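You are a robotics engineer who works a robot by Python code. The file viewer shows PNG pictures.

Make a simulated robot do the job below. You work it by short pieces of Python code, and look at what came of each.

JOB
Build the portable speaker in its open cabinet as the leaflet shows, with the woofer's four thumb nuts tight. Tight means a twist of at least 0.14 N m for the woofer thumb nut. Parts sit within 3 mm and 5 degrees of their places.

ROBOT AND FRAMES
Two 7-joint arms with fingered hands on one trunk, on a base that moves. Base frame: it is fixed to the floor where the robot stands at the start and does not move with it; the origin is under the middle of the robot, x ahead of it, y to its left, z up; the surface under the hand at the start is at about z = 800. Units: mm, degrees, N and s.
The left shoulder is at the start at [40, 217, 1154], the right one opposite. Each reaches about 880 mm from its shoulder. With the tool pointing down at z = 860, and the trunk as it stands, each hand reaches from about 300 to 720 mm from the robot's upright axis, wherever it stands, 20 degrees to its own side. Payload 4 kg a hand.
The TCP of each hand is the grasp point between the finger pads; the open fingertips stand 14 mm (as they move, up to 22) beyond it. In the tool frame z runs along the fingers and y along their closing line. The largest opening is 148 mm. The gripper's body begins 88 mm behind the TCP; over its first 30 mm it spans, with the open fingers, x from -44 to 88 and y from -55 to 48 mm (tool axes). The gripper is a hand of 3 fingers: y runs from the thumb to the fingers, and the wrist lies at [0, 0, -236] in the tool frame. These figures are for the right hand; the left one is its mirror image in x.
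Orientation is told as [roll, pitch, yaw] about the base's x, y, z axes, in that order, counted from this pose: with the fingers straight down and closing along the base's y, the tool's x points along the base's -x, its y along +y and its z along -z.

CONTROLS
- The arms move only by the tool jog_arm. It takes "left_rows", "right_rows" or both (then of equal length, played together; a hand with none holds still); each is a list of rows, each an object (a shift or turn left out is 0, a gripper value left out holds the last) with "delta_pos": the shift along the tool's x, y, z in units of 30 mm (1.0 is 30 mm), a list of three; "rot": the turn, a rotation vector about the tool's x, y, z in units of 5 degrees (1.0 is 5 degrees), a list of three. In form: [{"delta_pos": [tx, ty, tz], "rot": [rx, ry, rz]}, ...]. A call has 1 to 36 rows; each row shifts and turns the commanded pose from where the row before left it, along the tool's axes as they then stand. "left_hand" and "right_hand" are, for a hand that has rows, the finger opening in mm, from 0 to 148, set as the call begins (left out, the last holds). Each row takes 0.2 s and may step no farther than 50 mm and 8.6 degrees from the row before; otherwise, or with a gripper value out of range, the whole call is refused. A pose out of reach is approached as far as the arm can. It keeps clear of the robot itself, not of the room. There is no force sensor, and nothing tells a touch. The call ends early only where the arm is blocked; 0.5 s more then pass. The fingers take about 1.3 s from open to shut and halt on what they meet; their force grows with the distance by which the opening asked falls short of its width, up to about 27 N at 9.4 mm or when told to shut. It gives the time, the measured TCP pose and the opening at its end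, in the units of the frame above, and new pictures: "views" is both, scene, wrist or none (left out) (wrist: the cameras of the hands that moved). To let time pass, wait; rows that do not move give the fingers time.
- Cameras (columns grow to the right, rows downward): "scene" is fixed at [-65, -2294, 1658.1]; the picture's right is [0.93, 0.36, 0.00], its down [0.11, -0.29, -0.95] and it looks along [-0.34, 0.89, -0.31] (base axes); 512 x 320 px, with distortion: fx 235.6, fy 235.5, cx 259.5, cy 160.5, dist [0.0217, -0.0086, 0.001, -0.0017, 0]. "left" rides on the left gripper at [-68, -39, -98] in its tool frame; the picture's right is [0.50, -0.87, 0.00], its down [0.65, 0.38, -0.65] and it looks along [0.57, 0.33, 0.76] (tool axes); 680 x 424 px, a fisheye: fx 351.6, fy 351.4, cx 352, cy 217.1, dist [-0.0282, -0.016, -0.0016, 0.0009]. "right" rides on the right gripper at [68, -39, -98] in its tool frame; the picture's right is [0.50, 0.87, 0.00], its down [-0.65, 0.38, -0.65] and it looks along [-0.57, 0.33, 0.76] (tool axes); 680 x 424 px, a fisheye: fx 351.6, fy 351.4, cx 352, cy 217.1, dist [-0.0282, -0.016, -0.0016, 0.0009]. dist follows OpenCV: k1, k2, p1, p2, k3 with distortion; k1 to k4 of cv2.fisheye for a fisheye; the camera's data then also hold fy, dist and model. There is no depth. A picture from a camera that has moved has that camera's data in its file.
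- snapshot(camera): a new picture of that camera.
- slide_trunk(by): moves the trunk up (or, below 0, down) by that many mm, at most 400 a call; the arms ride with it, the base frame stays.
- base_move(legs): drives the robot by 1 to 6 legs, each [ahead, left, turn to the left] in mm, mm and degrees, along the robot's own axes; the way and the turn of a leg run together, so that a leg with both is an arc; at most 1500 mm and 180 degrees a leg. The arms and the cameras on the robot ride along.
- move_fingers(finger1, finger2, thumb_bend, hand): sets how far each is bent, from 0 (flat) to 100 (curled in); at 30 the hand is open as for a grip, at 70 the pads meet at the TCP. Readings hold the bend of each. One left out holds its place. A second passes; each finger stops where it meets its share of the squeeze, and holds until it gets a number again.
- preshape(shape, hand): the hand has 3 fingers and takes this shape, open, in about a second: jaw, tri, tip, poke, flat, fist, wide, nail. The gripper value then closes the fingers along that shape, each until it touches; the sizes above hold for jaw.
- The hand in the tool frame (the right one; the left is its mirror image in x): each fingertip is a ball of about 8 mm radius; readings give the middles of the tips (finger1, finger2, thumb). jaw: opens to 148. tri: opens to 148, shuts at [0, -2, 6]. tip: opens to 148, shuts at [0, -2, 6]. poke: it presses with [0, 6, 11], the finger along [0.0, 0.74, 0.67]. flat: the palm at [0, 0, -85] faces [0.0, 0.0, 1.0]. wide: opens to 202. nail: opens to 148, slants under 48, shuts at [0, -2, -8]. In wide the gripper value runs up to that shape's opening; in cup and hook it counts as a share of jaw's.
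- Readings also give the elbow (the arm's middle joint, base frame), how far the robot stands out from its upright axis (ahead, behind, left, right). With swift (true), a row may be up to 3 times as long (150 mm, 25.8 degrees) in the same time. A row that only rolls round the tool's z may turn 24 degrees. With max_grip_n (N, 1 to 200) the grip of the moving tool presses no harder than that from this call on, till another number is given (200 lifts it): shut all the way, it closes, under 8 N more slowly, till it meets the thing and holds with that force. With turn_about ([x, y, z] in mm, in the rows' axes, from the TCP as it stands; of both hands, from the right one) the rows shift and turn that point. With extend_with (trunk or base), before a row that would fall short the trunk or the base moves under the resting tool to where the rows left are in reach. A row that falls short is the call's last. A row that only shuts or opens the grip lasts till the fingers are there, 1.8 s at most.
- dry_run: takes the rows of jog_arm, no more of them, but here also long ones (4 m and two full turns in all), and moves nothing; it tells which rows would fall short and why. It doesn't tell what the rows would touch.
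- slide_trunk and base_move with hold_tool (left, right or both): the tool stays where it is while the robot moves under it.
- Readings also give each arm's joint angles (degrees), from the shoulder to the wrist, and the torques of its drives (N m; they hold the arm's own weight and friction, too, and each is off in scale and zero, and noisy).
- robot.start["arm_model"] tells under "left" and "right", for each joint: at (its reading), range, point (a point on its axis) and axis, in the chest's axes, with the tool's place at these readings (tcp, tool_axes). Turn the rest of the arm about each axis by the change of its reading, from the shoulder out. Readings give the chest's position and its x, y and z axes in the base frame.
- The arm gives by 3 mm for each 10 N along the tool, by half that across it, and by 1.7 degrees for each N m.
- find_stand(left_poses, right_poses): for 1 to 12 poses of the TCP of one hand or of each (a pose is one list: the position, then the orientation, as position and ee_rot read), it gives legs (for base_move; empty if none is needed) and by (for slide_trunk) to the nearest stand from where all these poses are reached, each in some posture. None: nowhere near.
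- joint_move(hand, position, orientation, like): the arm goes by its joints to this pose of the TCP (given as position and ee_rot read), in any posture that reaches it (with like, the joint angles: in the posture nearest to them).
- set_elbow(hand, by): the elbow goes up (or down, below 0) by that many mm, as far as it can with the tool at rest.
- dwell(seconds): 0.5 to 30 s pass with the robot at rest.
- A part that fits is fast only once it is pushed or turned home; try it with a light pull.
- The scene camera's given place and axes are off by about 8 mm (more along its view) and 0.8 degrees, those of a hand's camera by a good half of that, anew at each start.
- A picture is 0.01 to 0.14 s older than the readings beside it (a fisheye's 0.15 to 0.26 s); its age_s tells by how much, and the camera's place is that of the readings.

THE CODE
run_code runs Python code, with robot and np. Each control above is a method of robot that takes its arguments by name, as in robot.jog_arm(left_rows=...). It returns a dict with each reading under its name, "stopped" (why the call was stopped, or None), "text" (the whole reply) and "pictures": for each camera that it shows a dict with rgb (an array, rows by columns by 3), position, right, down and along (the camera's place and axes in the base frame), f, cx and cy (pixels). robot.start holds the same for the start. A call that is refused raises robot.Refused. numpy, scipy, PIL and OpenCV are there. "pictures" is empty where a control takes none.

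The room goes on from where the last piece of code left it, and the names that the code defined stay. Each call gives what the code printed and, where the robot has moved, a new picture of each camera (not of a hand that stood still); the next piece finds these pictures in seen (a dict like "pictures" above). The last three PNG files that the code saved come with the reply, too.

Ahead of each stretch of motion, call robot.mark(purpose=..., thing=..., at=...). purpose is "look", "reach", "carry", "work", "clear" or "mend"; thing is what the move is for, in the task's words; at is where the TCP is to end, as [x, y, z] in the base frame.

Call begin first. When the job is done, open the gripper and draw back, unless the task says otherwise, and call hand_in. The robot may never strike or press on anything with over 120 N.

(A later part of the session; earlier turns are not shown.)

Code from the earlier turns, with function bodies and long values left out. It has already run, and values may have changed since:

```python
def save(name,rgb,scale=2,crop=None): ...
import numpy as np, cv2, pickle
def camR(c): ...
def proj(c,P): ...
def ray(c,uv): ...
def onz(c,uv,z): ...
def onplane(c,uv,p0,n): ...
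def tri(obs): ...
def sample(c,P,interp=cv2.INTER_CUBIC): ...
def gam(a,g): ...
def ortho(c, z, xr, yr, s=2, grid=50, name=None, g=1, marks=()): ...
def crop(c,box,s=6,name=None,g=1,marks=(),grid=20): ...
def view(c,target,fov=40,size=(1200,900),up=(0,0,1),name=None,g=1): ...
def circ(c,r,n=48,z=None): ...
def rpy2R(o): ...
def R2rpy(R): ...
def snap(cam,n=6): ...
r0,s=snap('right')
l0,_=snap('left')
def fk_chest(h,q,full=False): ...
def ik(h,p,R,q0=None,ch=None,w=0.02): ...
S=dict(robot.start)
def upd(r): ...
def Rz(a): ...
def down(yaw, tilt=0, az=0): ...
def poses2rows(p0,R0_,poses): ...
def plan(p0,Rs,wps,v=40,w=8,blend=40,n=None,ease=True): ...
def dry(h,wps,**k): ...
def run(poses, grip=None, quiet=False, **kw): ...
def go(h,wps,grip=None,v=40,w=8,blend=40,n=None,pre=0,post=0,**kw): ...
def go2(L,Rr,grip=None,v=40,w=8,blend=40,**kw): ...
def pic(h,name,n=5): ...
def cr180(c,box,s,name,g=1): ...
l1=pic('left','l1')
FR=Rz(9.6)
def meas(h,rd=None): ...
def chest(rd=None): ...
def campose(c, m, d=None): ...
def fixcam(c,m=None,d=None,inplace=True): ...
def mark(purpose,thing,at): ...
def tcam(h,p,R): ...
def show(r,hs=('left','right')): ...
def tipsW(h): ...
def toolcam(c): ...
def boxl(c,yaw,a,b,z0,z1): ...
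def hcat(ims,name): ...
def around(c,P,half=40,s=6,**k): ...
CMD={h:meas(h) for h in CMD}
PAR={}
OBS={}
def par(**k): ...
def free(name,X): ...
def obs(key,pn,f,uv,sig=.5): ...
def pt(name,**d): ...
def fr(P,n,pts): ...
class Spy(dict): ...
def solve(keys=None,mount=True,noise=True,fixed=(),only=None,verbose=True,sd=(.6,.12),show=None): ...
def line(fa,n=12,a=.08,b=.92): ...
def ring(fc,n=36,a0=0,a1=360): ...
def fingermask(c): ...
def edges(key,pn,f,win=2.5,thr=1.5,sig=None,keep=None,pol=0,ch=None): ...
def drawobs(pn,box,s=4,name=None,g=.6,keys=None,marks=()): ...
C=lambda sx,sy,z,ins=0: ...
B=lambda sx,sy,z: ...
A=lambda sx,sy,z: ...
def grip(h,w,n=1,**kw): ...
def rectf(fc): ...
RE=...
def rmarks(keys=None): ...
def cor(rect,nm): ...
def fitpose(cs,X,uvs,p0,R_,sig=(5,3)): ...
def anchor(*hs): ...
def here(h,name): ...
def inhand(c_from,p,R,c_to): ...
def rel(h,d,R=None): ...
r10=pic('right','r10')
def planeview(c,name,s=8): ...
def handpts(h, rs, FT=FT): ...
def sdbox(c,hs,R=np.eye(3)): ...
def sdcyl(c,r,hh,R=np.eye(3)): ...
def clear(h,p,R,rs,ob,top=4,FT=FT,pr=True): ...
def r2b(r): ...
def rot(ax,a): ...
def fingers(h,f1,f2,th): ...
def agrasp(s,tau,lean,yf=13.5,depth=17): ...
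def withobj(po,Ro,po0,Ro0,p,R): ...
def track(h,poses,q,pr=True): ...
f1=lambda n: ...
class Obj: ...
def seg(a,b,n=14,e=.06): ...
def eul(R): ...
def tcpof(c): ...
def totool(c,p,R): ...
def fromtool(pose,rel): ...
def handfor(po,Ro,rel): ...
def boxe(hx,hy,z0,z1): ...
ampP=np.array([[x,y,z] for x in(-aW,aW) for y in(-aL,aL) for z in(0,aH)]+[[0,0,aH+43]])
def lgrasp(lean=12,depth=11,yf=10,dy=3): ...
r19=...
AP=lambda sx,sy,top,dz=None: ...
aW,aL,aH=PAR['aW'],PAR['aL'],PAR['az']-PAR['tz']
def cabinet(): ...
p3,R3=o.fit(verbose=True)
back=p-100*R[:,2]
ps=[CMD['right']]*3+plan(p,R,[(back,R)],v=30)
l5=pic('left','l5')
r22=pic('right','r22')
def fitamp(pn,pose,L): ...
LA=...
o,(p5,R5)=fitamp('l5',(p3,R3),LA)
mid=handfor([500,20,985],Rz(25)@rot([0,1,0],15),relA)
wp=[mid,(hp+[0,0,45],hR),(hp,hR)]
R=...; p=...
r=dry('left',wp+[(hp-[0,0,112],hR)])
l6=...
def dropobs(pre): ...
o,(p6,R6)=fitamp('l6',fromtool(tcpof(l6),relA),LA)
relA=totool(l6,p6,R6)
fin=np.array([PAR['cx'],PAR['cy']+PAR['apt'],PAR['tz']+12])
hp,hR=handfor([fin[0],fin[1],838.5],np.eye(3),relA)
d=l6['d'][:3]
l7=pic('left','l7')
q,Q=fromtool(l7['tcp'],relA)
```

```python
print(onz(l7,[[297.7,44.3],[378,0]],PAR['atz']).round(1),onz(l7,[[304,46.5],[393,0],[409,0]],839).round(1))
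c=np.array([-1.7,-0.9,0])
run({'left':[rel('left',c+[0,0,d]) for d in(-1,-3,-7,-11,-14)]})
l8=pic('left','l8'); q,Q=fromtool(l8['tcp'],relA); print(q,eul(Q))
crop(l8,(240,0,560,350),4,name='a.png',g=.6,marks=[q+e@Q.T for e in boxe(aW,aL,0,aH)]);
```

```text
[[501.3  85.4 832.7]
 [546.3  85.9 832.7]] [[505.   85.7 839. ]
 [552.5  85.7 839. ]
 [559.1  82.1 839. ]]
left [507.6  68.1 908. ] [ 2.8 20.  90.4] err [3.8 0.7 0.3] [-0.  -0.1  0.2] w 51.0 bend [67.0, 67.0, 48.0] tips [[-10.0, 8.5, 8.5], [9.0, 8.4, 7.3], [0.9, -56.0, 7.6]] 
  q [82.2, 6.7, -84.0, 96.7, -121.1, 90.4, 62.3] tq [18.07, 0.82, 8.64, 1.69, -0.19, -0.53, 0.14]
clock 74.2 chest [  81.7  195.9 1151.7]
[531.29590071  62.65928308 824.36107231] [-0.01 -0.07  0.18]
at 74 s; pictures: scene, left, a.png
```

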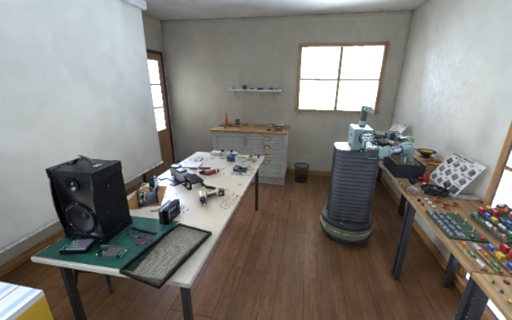

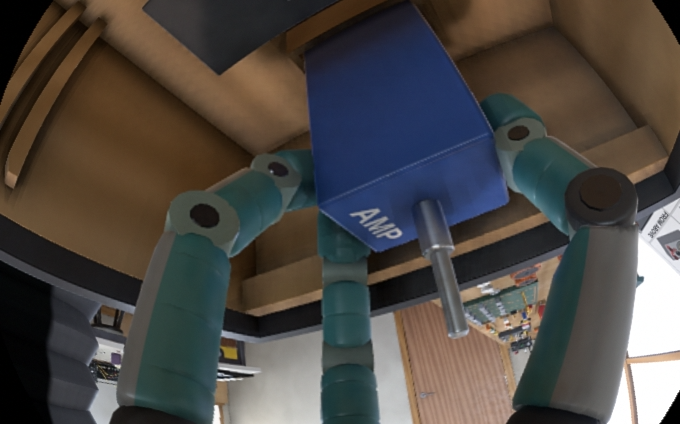

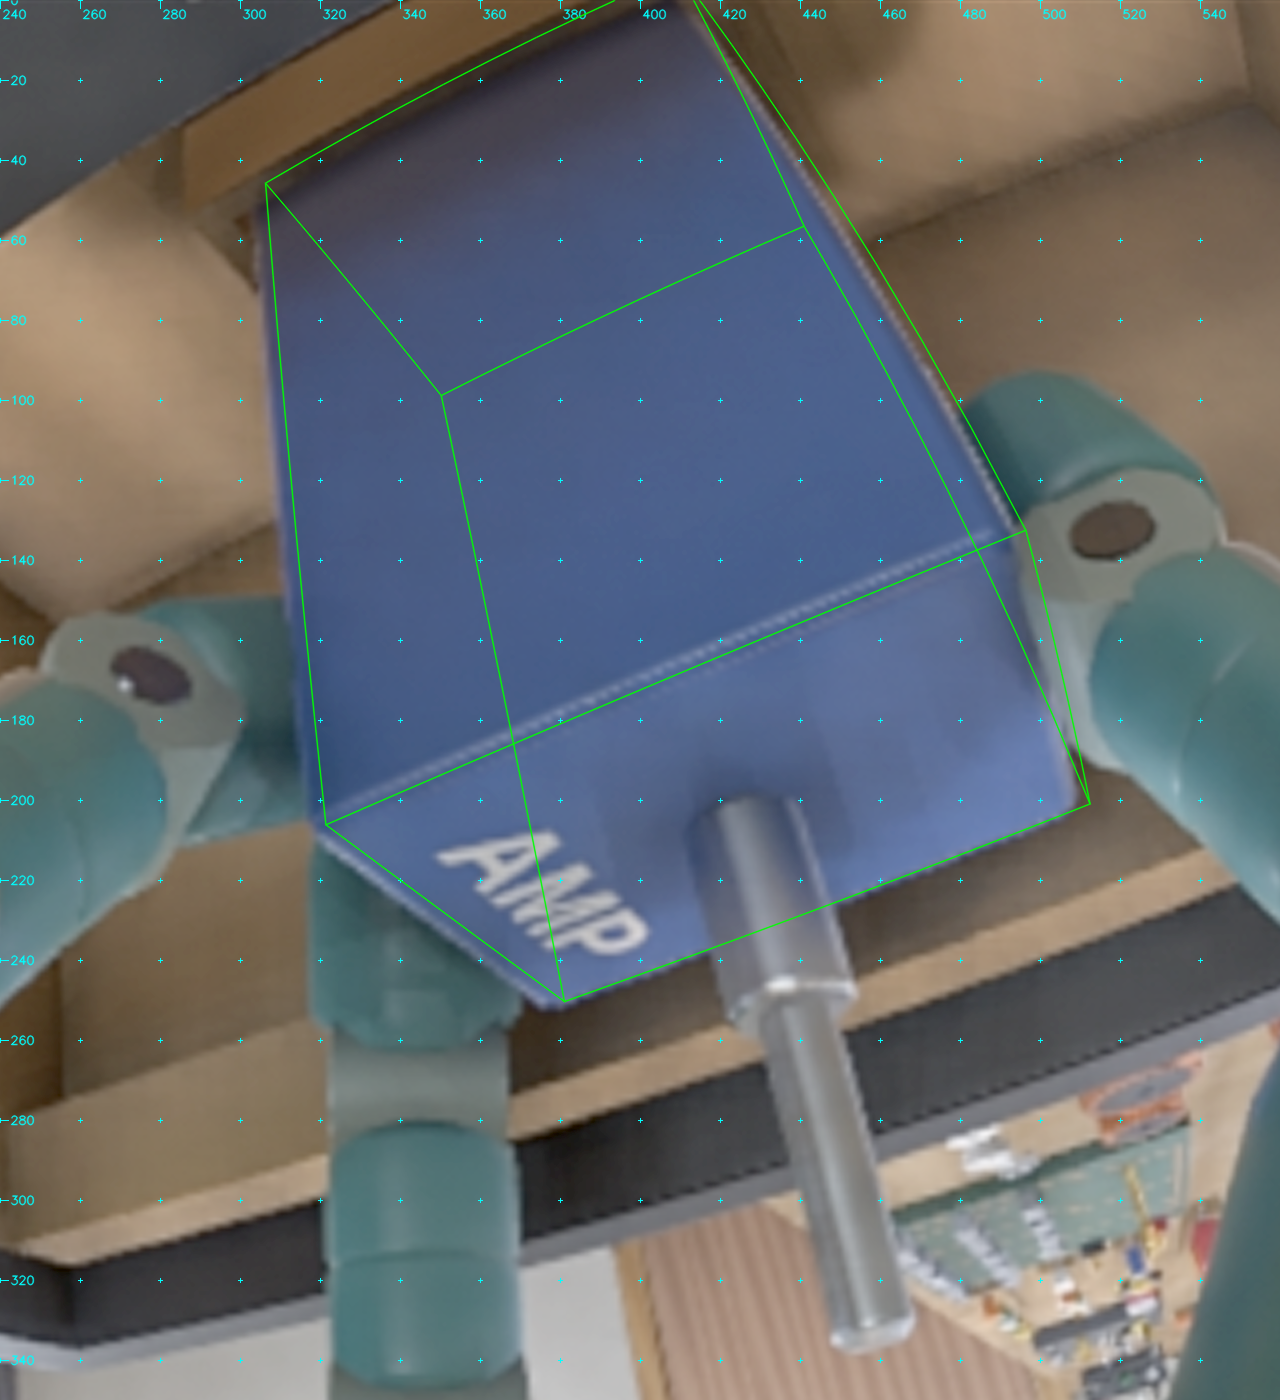

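```python
run({'left':[rel('left',[0,0,d]) for d in(-4,-8,-11,-13.5)]})
l9=pic('left','l9'); q,Q=fromtool(l9['tcp'],relA); print(q,eul(Q))
hcat([crop(l8,(260,0,560,350),2.8,g=.6),crop(l9,(260,0,560,350),2.8,g=.6)],'a.png')
```

```text
left [506.   68.4 896.8] [ 2.2 20.3 90. ] err [2.3 0.9 2.6] [-0.3 -0.6 -0. ] w 51.0 bend [67.0, 67.0, 48.0] tips [[-9.7, 9.3, 7.0], [9.8, 8.8, 8.2], [0.9, -56.0, 7.6]] 
  q [80.4, 7.0, -83.8, 97.1, -123.1, 90.3, 62.0] tq [15.24, 1.68, 5.78, 1.33, -0.24, 0.32, 0.41]
clock 75.5 chest [  80.7  196.1 1152.2]
[530.52152863  62.41033121 813.42843258] [-0.31 -0.63 -0.02]
at 75 s; pictures: scene, left, a.png
```

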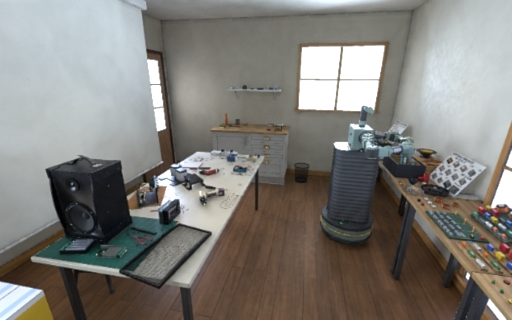

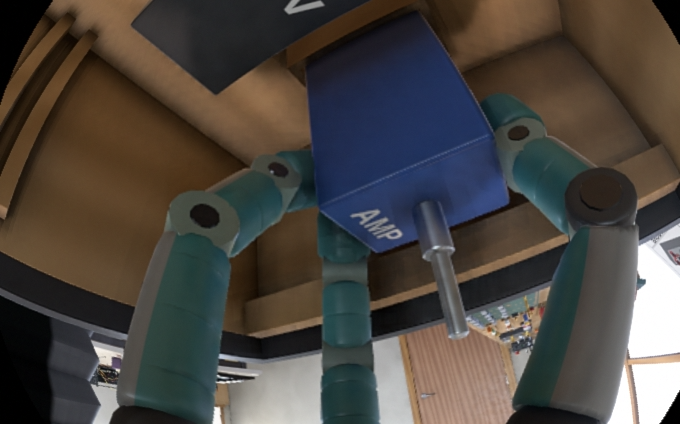

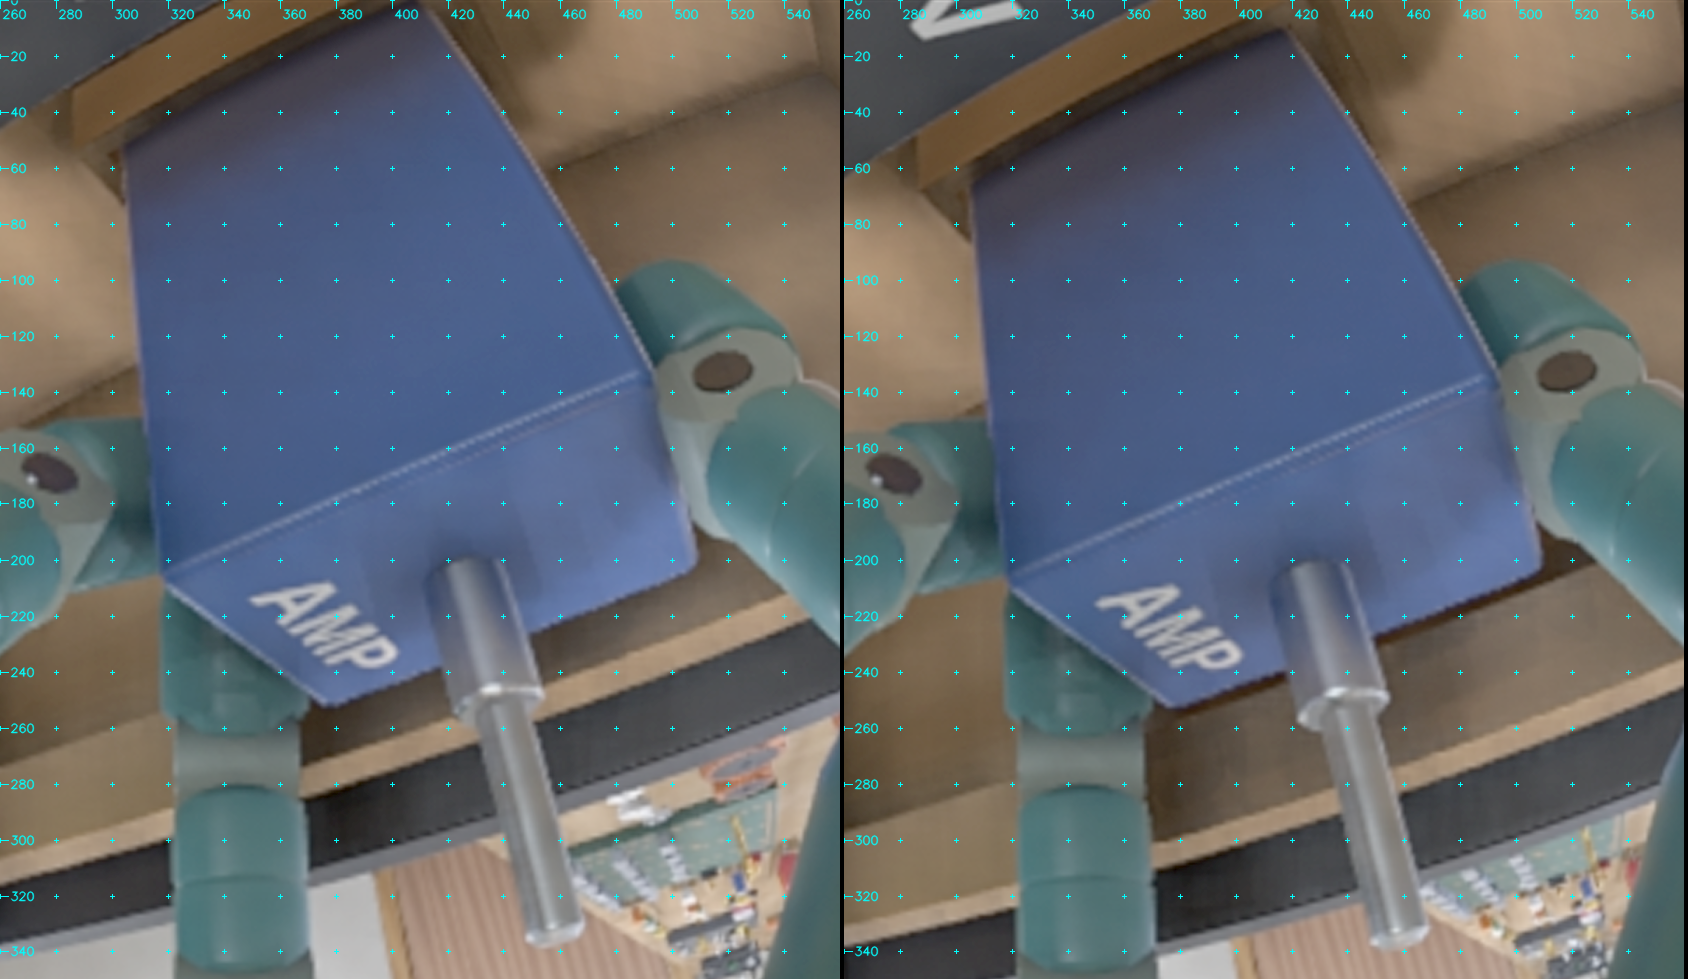

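```python
mark('clear','amp',[505,95,1000])
fingers('left',66,66,38)
anchor('left'); p,R=CMD['left']
go('left',[(p+[-4,1,4],R),(p+[-5,14,50],R),(p+[-5,35,105],R)],v=30,blend=6)
l10=pic('left','l10')
crop(l10,(200,0,600,300),3.5,name='a.png',g=.6,marks=[fin+e for e in boxe(aW,aL,aH,aH)]+[fin+seg([0,0,aH],[0,0,aH+42.5],5,0)])
hcat([crop(l0,(0,80,110,220),7,g=.9),crop(l1,(70,0,210,70),7,g=.9)],'b.png')
hcat([ortho(l0,830,(380,950),(380,800),2,g=.9),ortho(l1,830,(380,950),(380,800),2,g=.9)],'c.png')
```

```text
left [505.4  70.  894.9] [ 2.7 20.1 90.2] err [1.7 2.5 0.7] [-0.1 -0.2  0. ] w 74.4 bend [67.0, 67.0, 37.0] tips [[-10.3, 9.5, 7.4], [10.4, 9.1, 7.3], [0.6, -79.8, 4.1]] 
  q [80.2, 7.0, -83.9, 97.0, -123.0, 90.3, 62.0] tq [18.19, 1.11, 7.94, 0.49, -0.47, -0.32, 0.14]
clock 76.3 chest [  81.   196.1 1152.1]
left [503.2 104.5 998. ] [ 2.7 20.1 90.2] err [ 2.7 -0.5 -1.9] [-0.  0.  0.] w 61.6 bend [66.0, 66.0, 40.0] tips [[-12.4, 8.3, 5.8], [12.9, 7.4, 5.9], [-0.3, -67.5, 6.0]] 
  q [90.4, 11.7, -77.8, 101.6, -114.7, 98.1, 60.3] tq [18.75, 1.65, 8.46, 0.85, -0.06, -0.19, 0.12]
clock 78.1 chest [  81.9  195.9 1151.7]
at 78 s; pictures: scene, left, a.png, b.png, c.png
```

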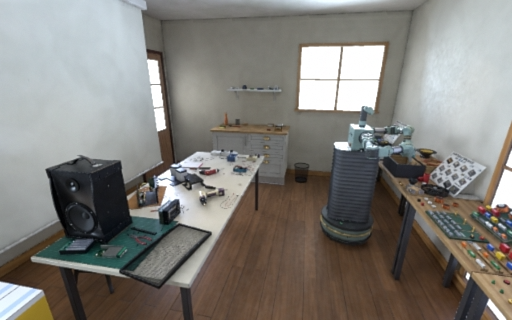

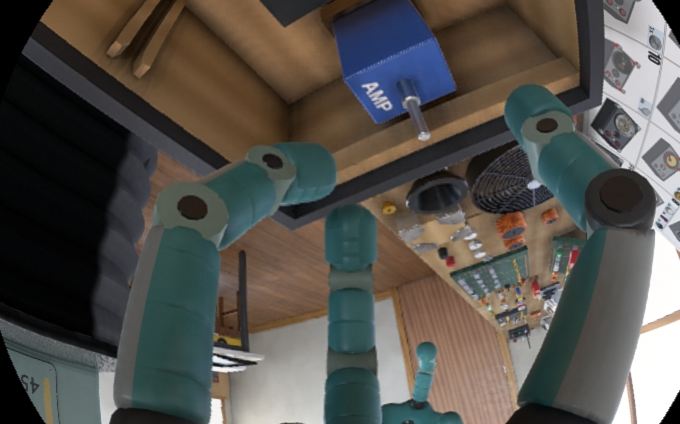

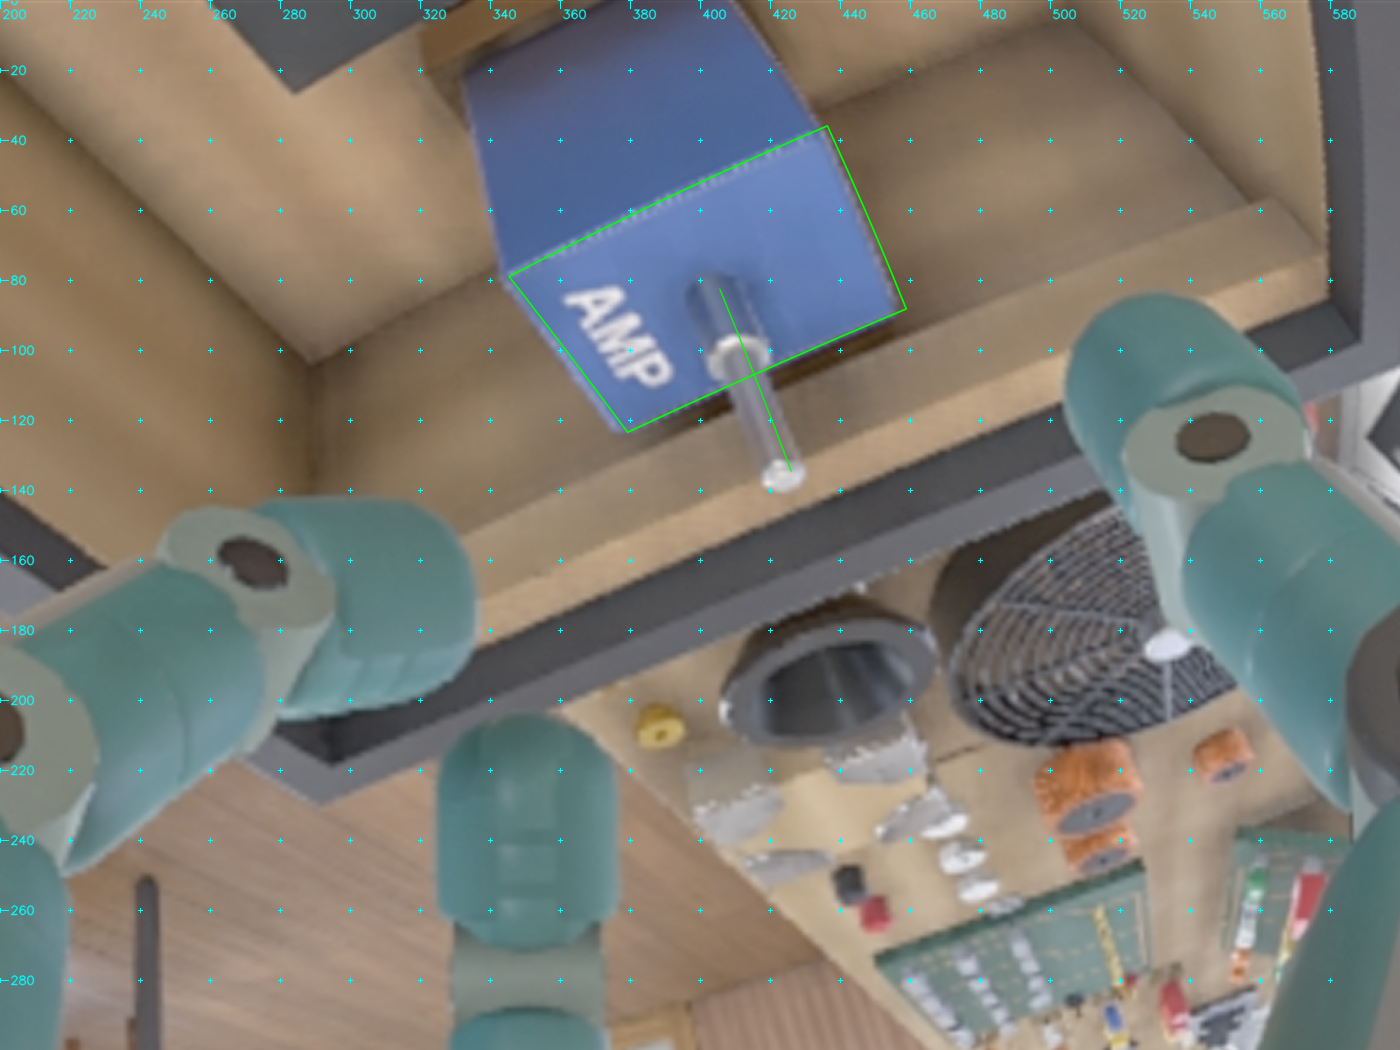

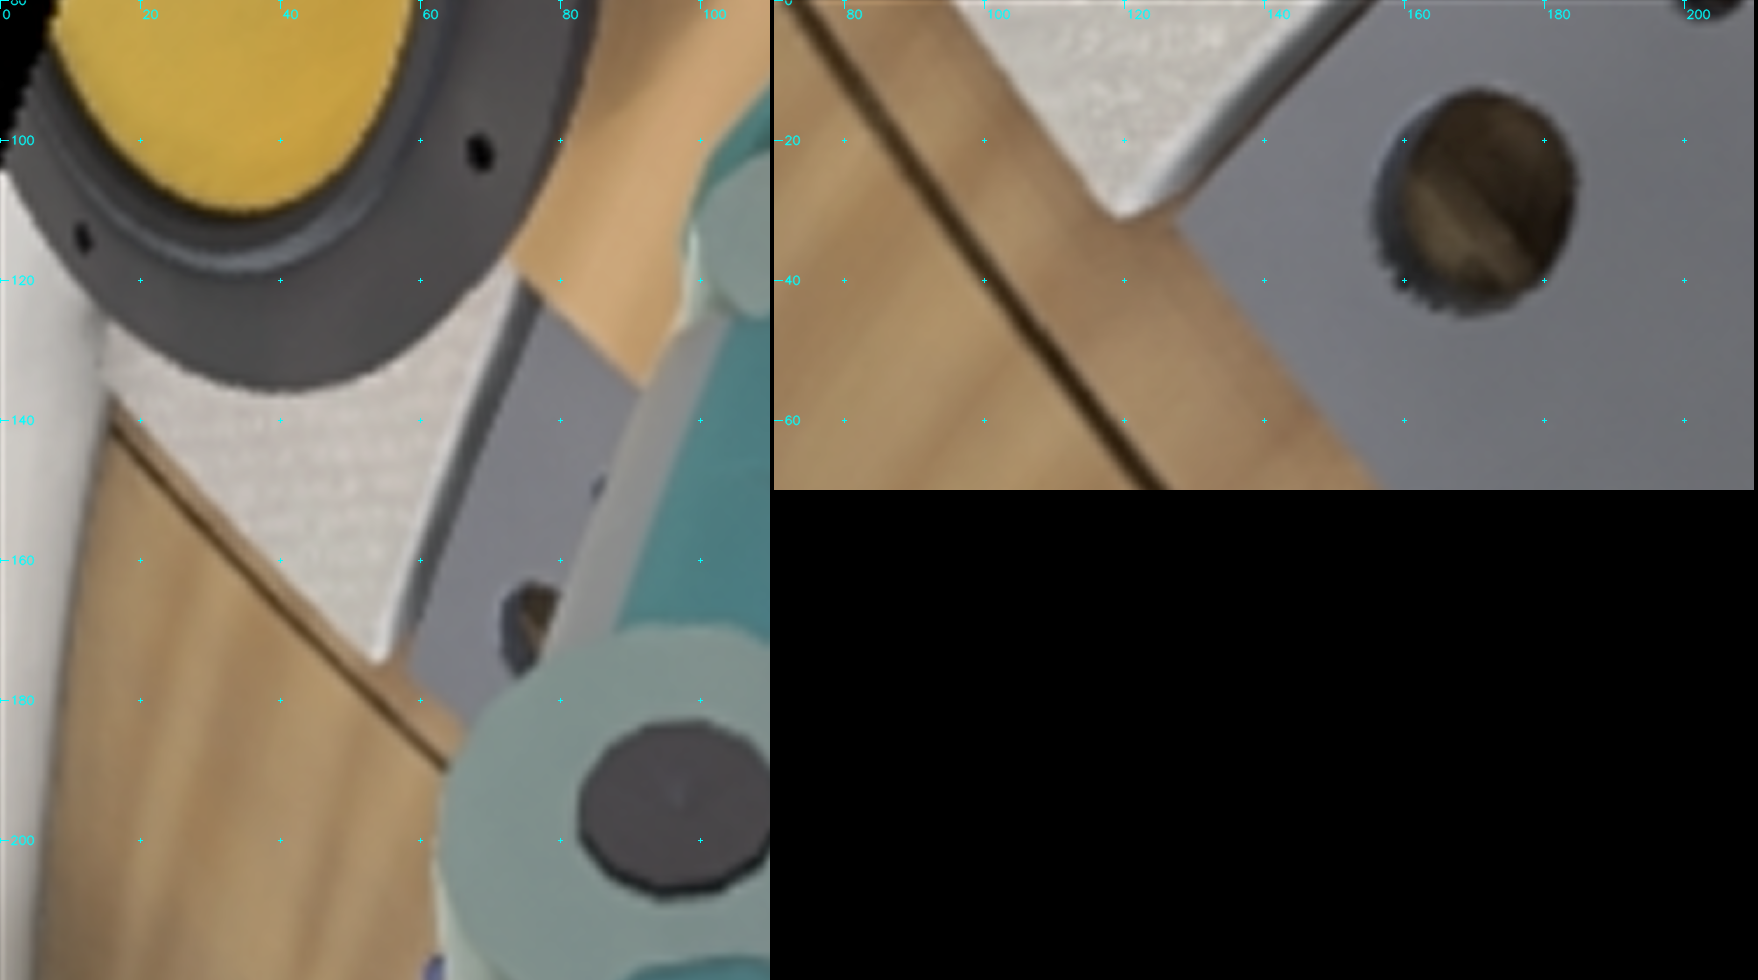

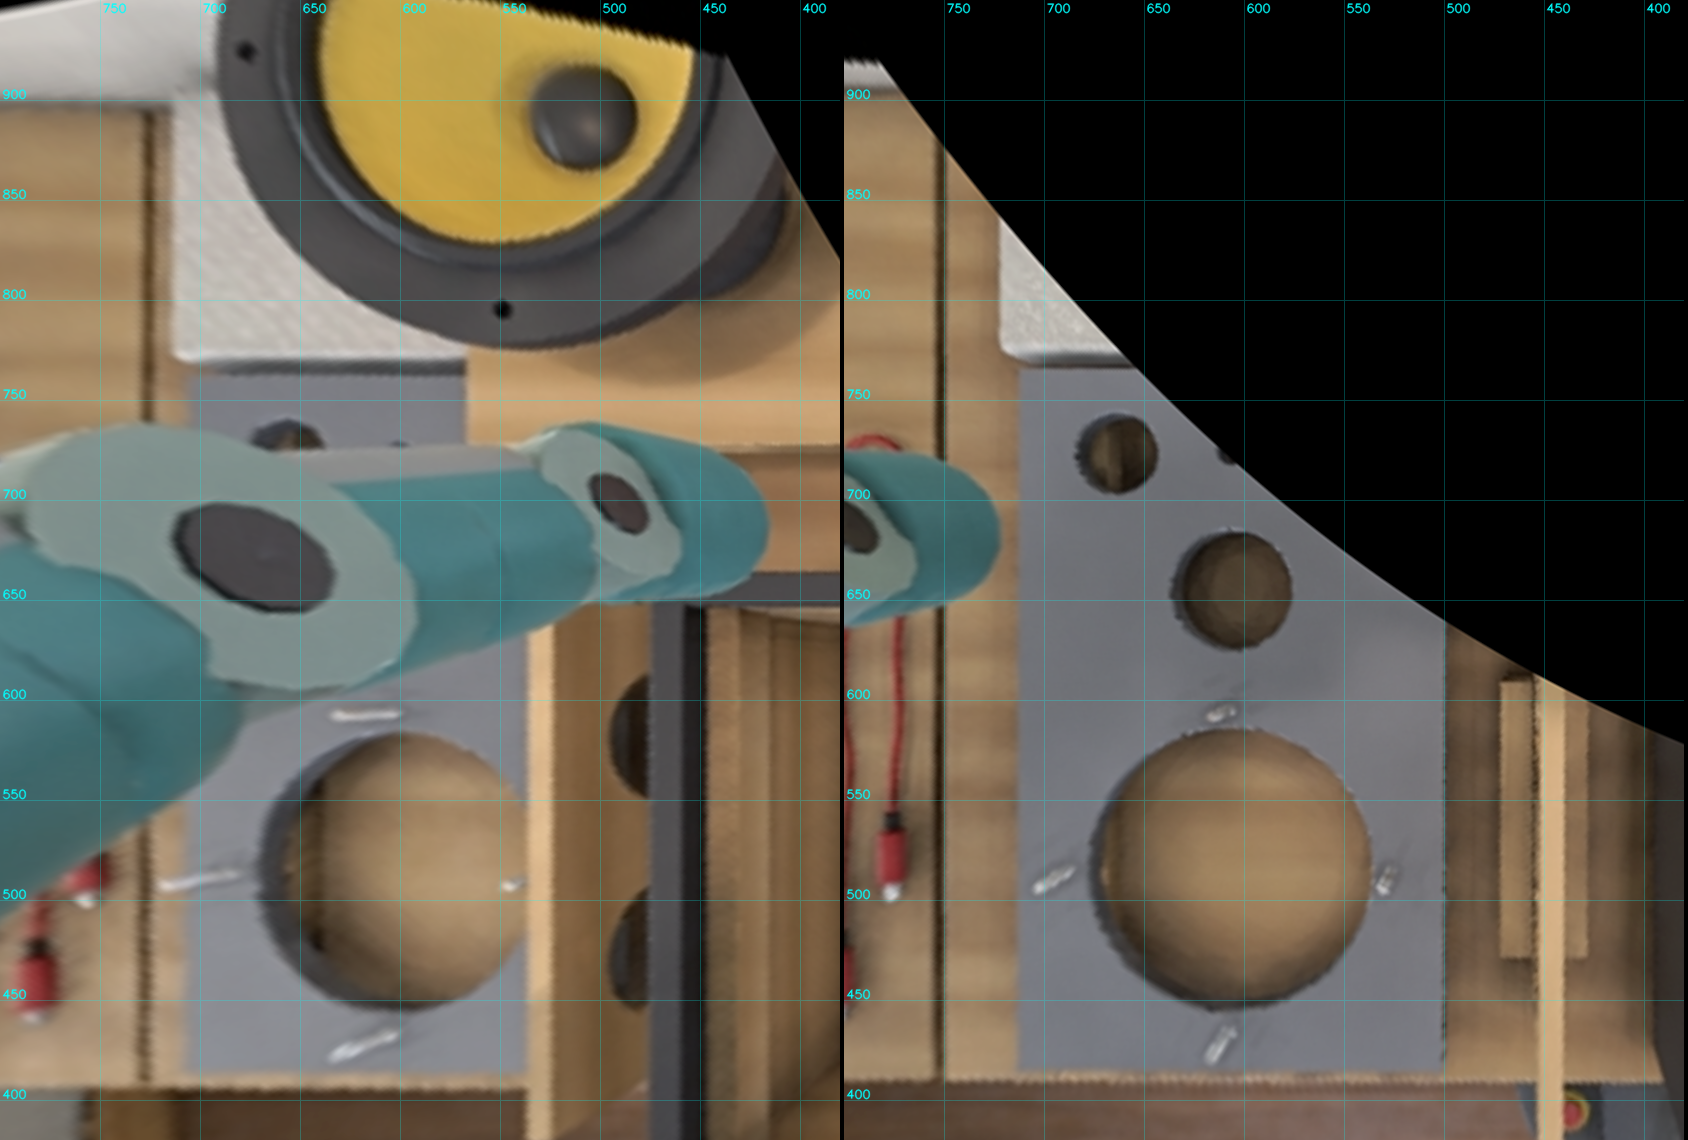

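```python
def support(c,uv,base,hd):
    r=ray(c,uv); d=r[:2]/np.linalg.norm(r[:2]); n=np.array([-d[1],d[0]]); h=n@(c['position'][:2]-base)
    if h<0: n,h=-n,-h
    t=(base-c['position'][:2])@d/np.linalg.norm(r[:2])
    return round(np.degrees(np.arctan2(n[1],n[0]))-hd),round(h),round(c['position'][2]+t*r[2])
b0=np.zeros(2); b1=(FR.T@[*S['robot x, y, heading'][:2],0])[:2]; print(b1,S['robot x, y, heading'])
for c,uvs,b,hd in((l0,[[648,104],[672,128],[515,215],[540,262]],b0,-9.6),(r0,[[580,16],[620,36]],b0,-9.6),(l10,[[152,160],[133,230],[120,290]],b1,0),(r22,[[141,60],[143,130],[138,20]],b1,0),(l6,[[135,130],[115,220],[105,270]],b1,0)):
    print([support(c,u,b,hd) for u in uvs])
print(tri([(l0,[53.5,174.5]),(l1,[119.5,31.5])]),tri([(l0,[200,285]),(l1,[286.3,220])]))
hcat([ortho(r10,912,(680,950),(60,400),2.5,grid=20,g=.7),ortho(r19,912,(680,950),(60,400),2.5,grid=20,g=.7)],'a.png')
crop(r10,(170,270,520,424),5,name='b.png',g=.7)
crop(r0,(370,300,540,410),8,name='c.png',g=.7);
```

```text
[ 77.30691321 201.02273794] [42.7, 211.1, 9.4]
[(-43, 241, 731), (-43, 235, 813), (98, 184, 651), (98, 180, 798)]
[(28, 234, 908), (27, 237, 979)]
[(-65, 200, 730), (-66, 195, 846), (-67, 188, 929)]
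[(11, 225, 738), (13, 213, 511), (11, 223, 826)]
[(-71, 192, 686), (-70, 202, 849), (-70, 202, 920)]
(array([777.59866371, 728.4168455 , 819.02182953]), array([-0.2, -0.1,  0.1,  0.1])) (array([407.05228358, 719.851738  , 818.89349638]), array([ 0.1,  0.3, -0.1, -0.2]))
at 78 s; pictures: a.png, b.png, c.png
```

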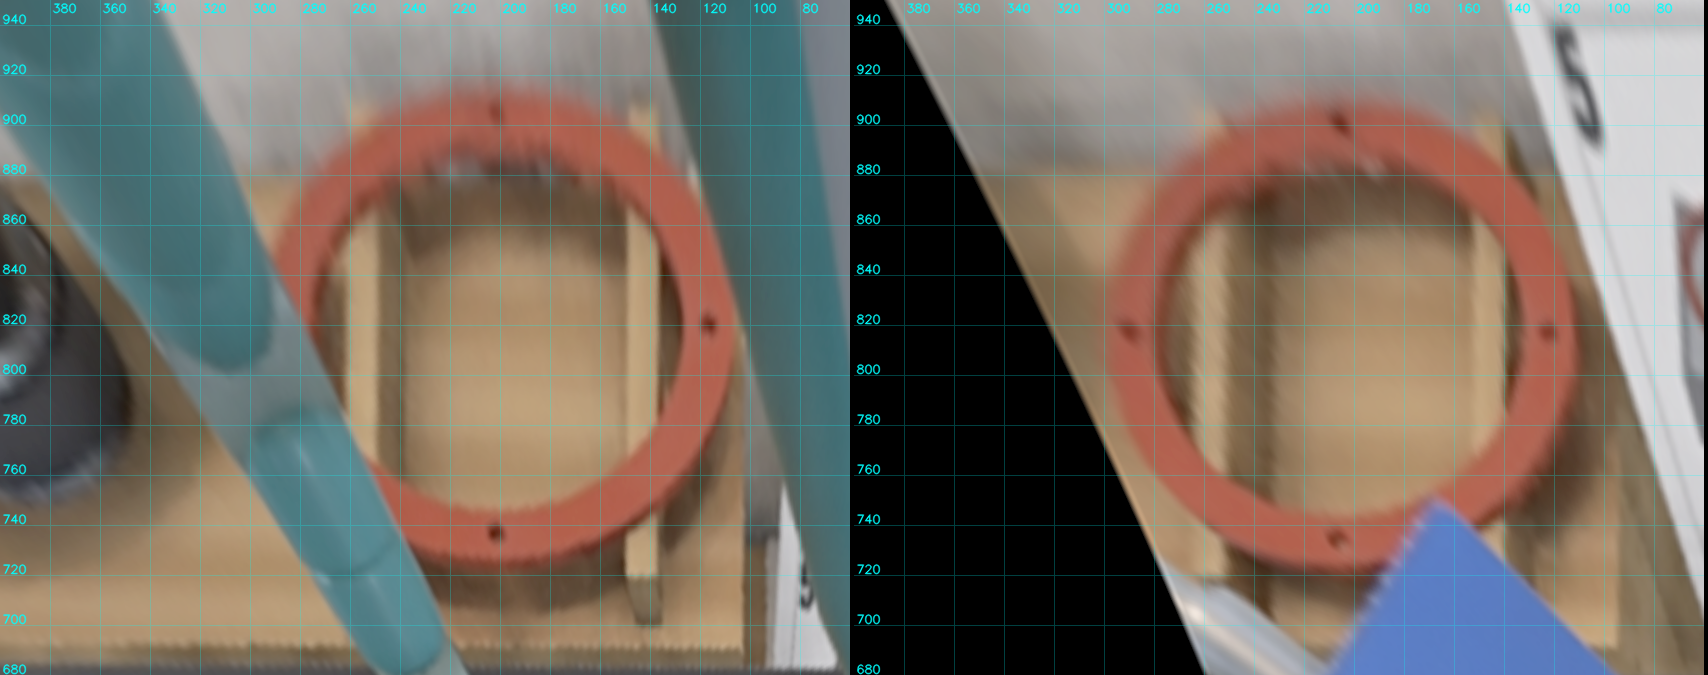

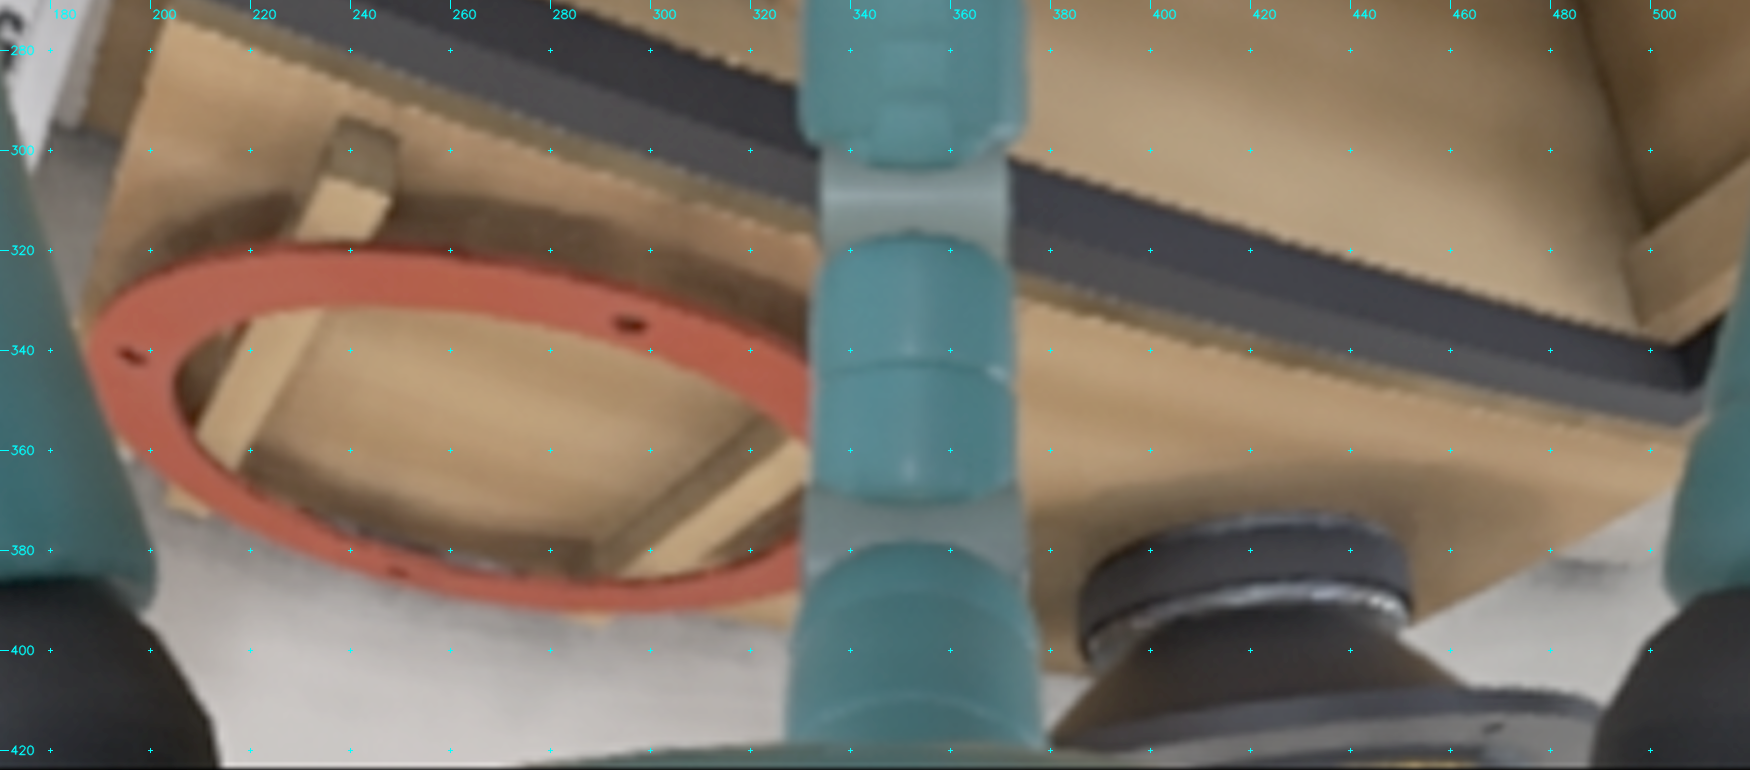

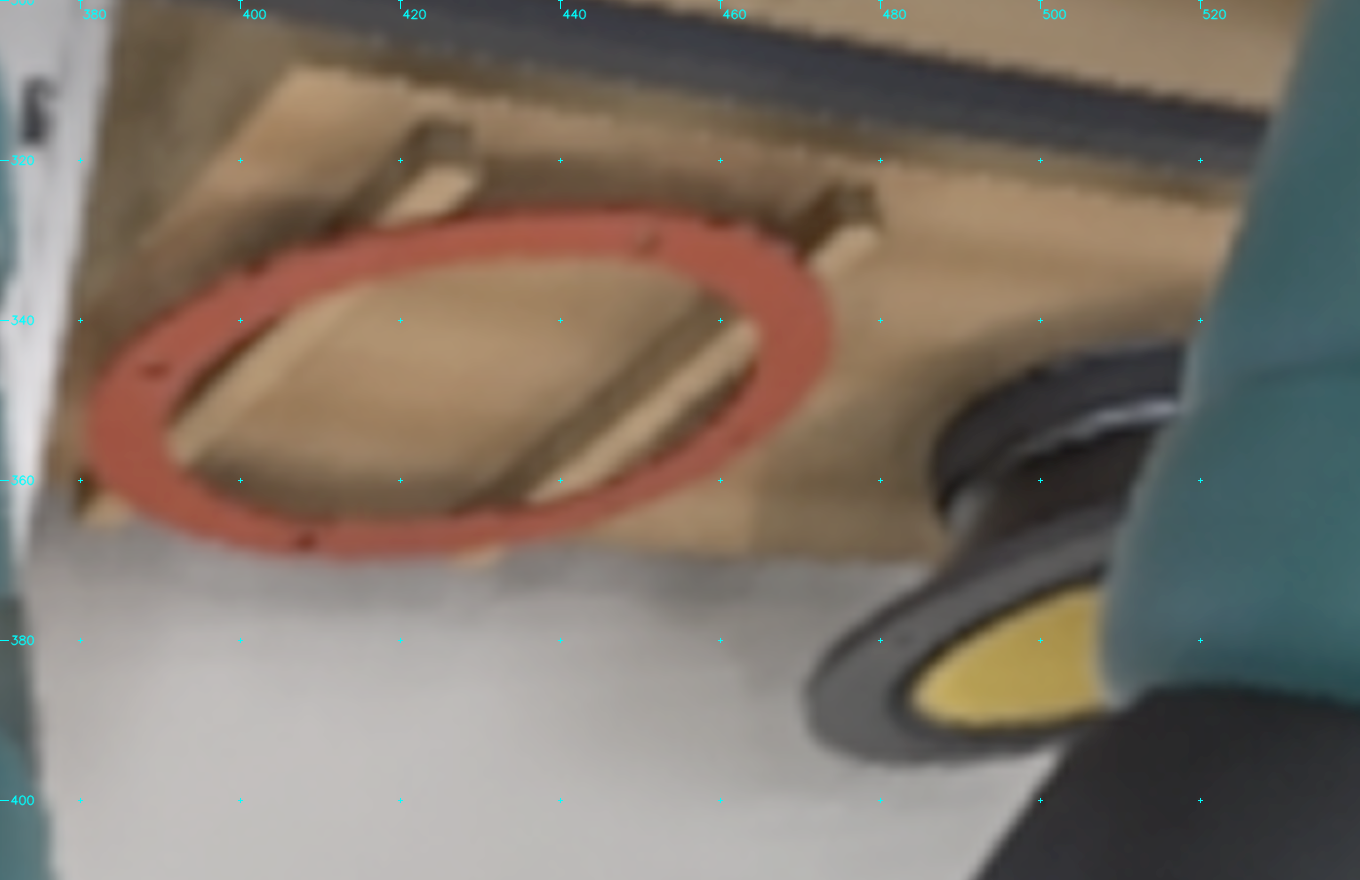

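```python
def basepose():
    x,y,h=S['robot x, y, heading']; return (FR.T@[x,y,0])[:2],h-9.6
def leg(target,hd):
    b,h=basepose(); th=hd-h; d=(Rz(-h-th/2)@[*(np.array(target)-b),0])[:2]/np.sinc(np.radians(th)/2/np.pi)
    return [float(d[0]),float(d[1]),float(th)]
def chestat(b,hd,z=None):
    return np.array([*(np.array(b)+(Rz(hd)@[5.5,0,0])[:2]),z or chest()[0][2]]),Rz(hd)@rot([0,1,0],.25)
ch=chestat([90,330],-45)
q0=S['left_joint angles']
for nm,p,R in(('now',*meas('left')),('hover',[835,648,960],down(90)),('pad',[850,648,815],down(90)),('padplace',[530,279,830],down(180)),('brace',[537,448,905],down(90)),('braceplace',[530,183,915],down(90)),('baffle',[600,610,815],down(90)),('baffleplace',[530,190,930],down(0)),('gasket',[807,203,915],down(90)),('woofer',[807,400,965],down(90)),('wplace',[530,290,935],down(90))):
    print(nm,ik('left',p,R,[100,30,-90,90,-120,105,20],ch))
print(leg([90,330],-45))
```

```text
now (array([  84.9,   44.7,  -69.4,  122.9, -126.2,  106.4,   88.4]), 0.0)
hover (array([ 102.4,   87.6,  -93.5,   55.6, -135.9,  120.8,  -28.6]), 0.0)
pad (array([ 75. ,  81. , -98.1,  44.2, -99.8,  86.2, -19.1]), 0.0)
padplace (array([  51.9,   59.8,  -61.8,  132.4, -148.8,  121. ,  160.3]), 0.0)
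brace (array([ 100.6,   97.6, -102.7,  142. , -126.5,  109.1,   54.4]), 9.7)
braceplace (array([  85.4,   47.6,  -84.3,  121.4, -129.4,  114.6,   80.7]), 0.0)
baffle (array([  89.8,  117.1, -111. ,  120.6, -125.8,   85.3,   25.5]), 0.0)
baffleplace (array([  98.4,   48.5,  -98.4,  122.5, -118.5,  102.8,   -3.6]), 0.0)
gasket (array([  91.8,   45. ,  -94.6,   58.5, -120.9,  106.5,   24.6]), 0.0)
woofer (array([ 102.4,   72. ,  -98.3,   77.8, -125.4,  115.5,   12.2]), 0.0)
wplace (array([  90.3,   65.4,  -86.2,  136.1, -124.2,  113.3,   78.5]), 0.0)
[-38.828563701213284, 127.16579244185328, -44.8]
at 78 s; pictures: none, as the robot has not moved
```

```python
ch=chestat([88,315],-38); ok=True
for nm,p,R in(('hover',[835,648,960],down(90)),('pad',[852,648,812],down(90)),('padplace',[530,279,830],down(180)),('brace',[537,448,905],down(90)),('gasket',[807,203,915],down(90))):
    q,e=ik('left',p,R,[100,30,-90,90,-120,105,20],ch); print(nm,q,e)
mark('reach','pad',[848,648,815])
r=upd(robot.base_move(legs=[leg([88,315],-38)],hold_tool='left')); print(r['stopped'],basepose(),r['stands out']); anchor(); show(r)
wp=[([560,250,1050],down(90,8,-90)),([690,560,1060],down(90)),([830,648,970],down(90))]
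r=dry('left',wp)
```

```text
hover [ 104.7   76.  -102.5   47.5 -126.7  114.9  -28.9] 0.0
pad [  73.6   67.2  -90.3   30.  -106.9   91.8  -27.8] 0.0
padplace [  51.9   51.9  -59.4  128.5 -154.9  129.1  149.9] 0.0
brace [  93.3   89.1  -96.4  140.7 -126.2  106.6   55.7] 0.0
gasket [  91.5   34.2  -94.7   48.9 -120.3  106.6   18.8] 0.0
None (array([ 88.29424376, 312.75509032]), -38.0) [523.0, 276.0, 492.0, 645.0]
left [500.3 103.1 998.9] [ 2.8 19.9 89.4] err [0. 0. 0.] [0. 0. 0.] w 61.6 bend [66.0, 66.0, 40.0] tips [[-12.4, 8.3, 5.8], [12.9, 7.4, 5.9], [-0.3, -67.5, 6.0]] 
  q [88.7, 38.9, -74.3, 119.7, -122.2, 101.9, 86.6] tq [16.6, 2.1, 7.59, 0.34, -0.28, -0.36, 0.14]
right [ 173.6 -151.2 1064.3] [  -2.6   62.5 -157.8] err [0. 0. 0.] [0. 0. 0.] w 72.3 bend [51.0, 51.0, 50.0] tips [[38.5, 21.3, 5.5], [-38.0, 21.6, 6.4], [0.3, -43.9, 6.2]] 
  q [98.4, 102.0, -92.1, 125.0, -56.7, 59.9, -160.3] tq [0.98, -3.32, 6.25, 0.19, 0.4, -0.35, -0.04]
clock 84.0 chest [  89.1  311.9 1152.1]
20 rows: every row is in reach
left fingertips at the last pose, as now bent (base frame): [[701.0, 788.0, 963.0], [705.0, 762.0, 963.0], [778.0, 788.0, 963.0]]
at 84 s; pictures: scene, right
```

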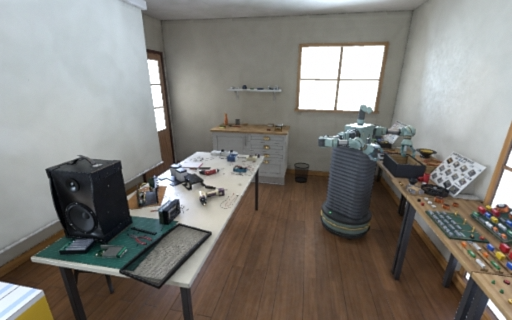

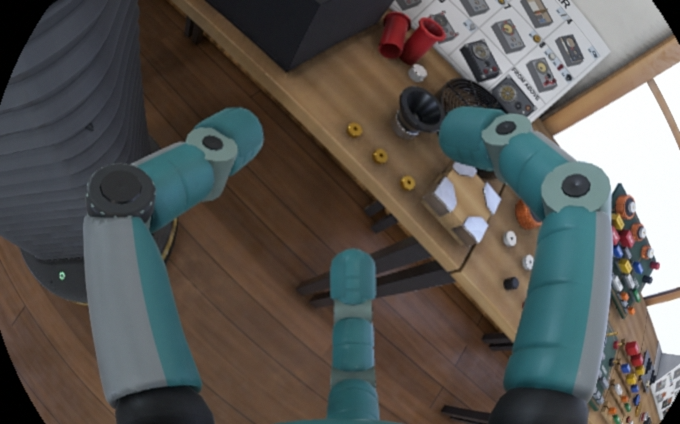

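```python
wp=[([560,250,1045],down(90,8,-90)),([680,560,1050],down(90)),([812,648,975],down(90))]
go('left',wp,grip=148,v=45)
l11=pic('left','l11'); save('a.png',l11['rgb'],2.5)
ortho(l11,819,(600,960),(440,800),3.5,grid=20,name='b.png');
```

```text
left [814.2 647.9 971.6] [ 0.2  0.  90. ] err [ 2.2 -0.1 -3.4] [0.  0.2 0. ] w 147.1 bend [30.0, 30.0, 30.0] tips [[-70.9, 40.8, 5.7], [70.6, 41.3, 5.9], [-0.6, -82.2, 5.8]] 
  q [107.0, 81.5, -99.4, 57.8, -133.1, 120.7, -26.9] tq [8.71, -4.77, 7.0, 1.24, -0.11, -0.15, 0.21]
clock 88.2 chest [  89.7  312.9 1153. ]
at 88 s; pictures: scene, left, a.png, b.png
```

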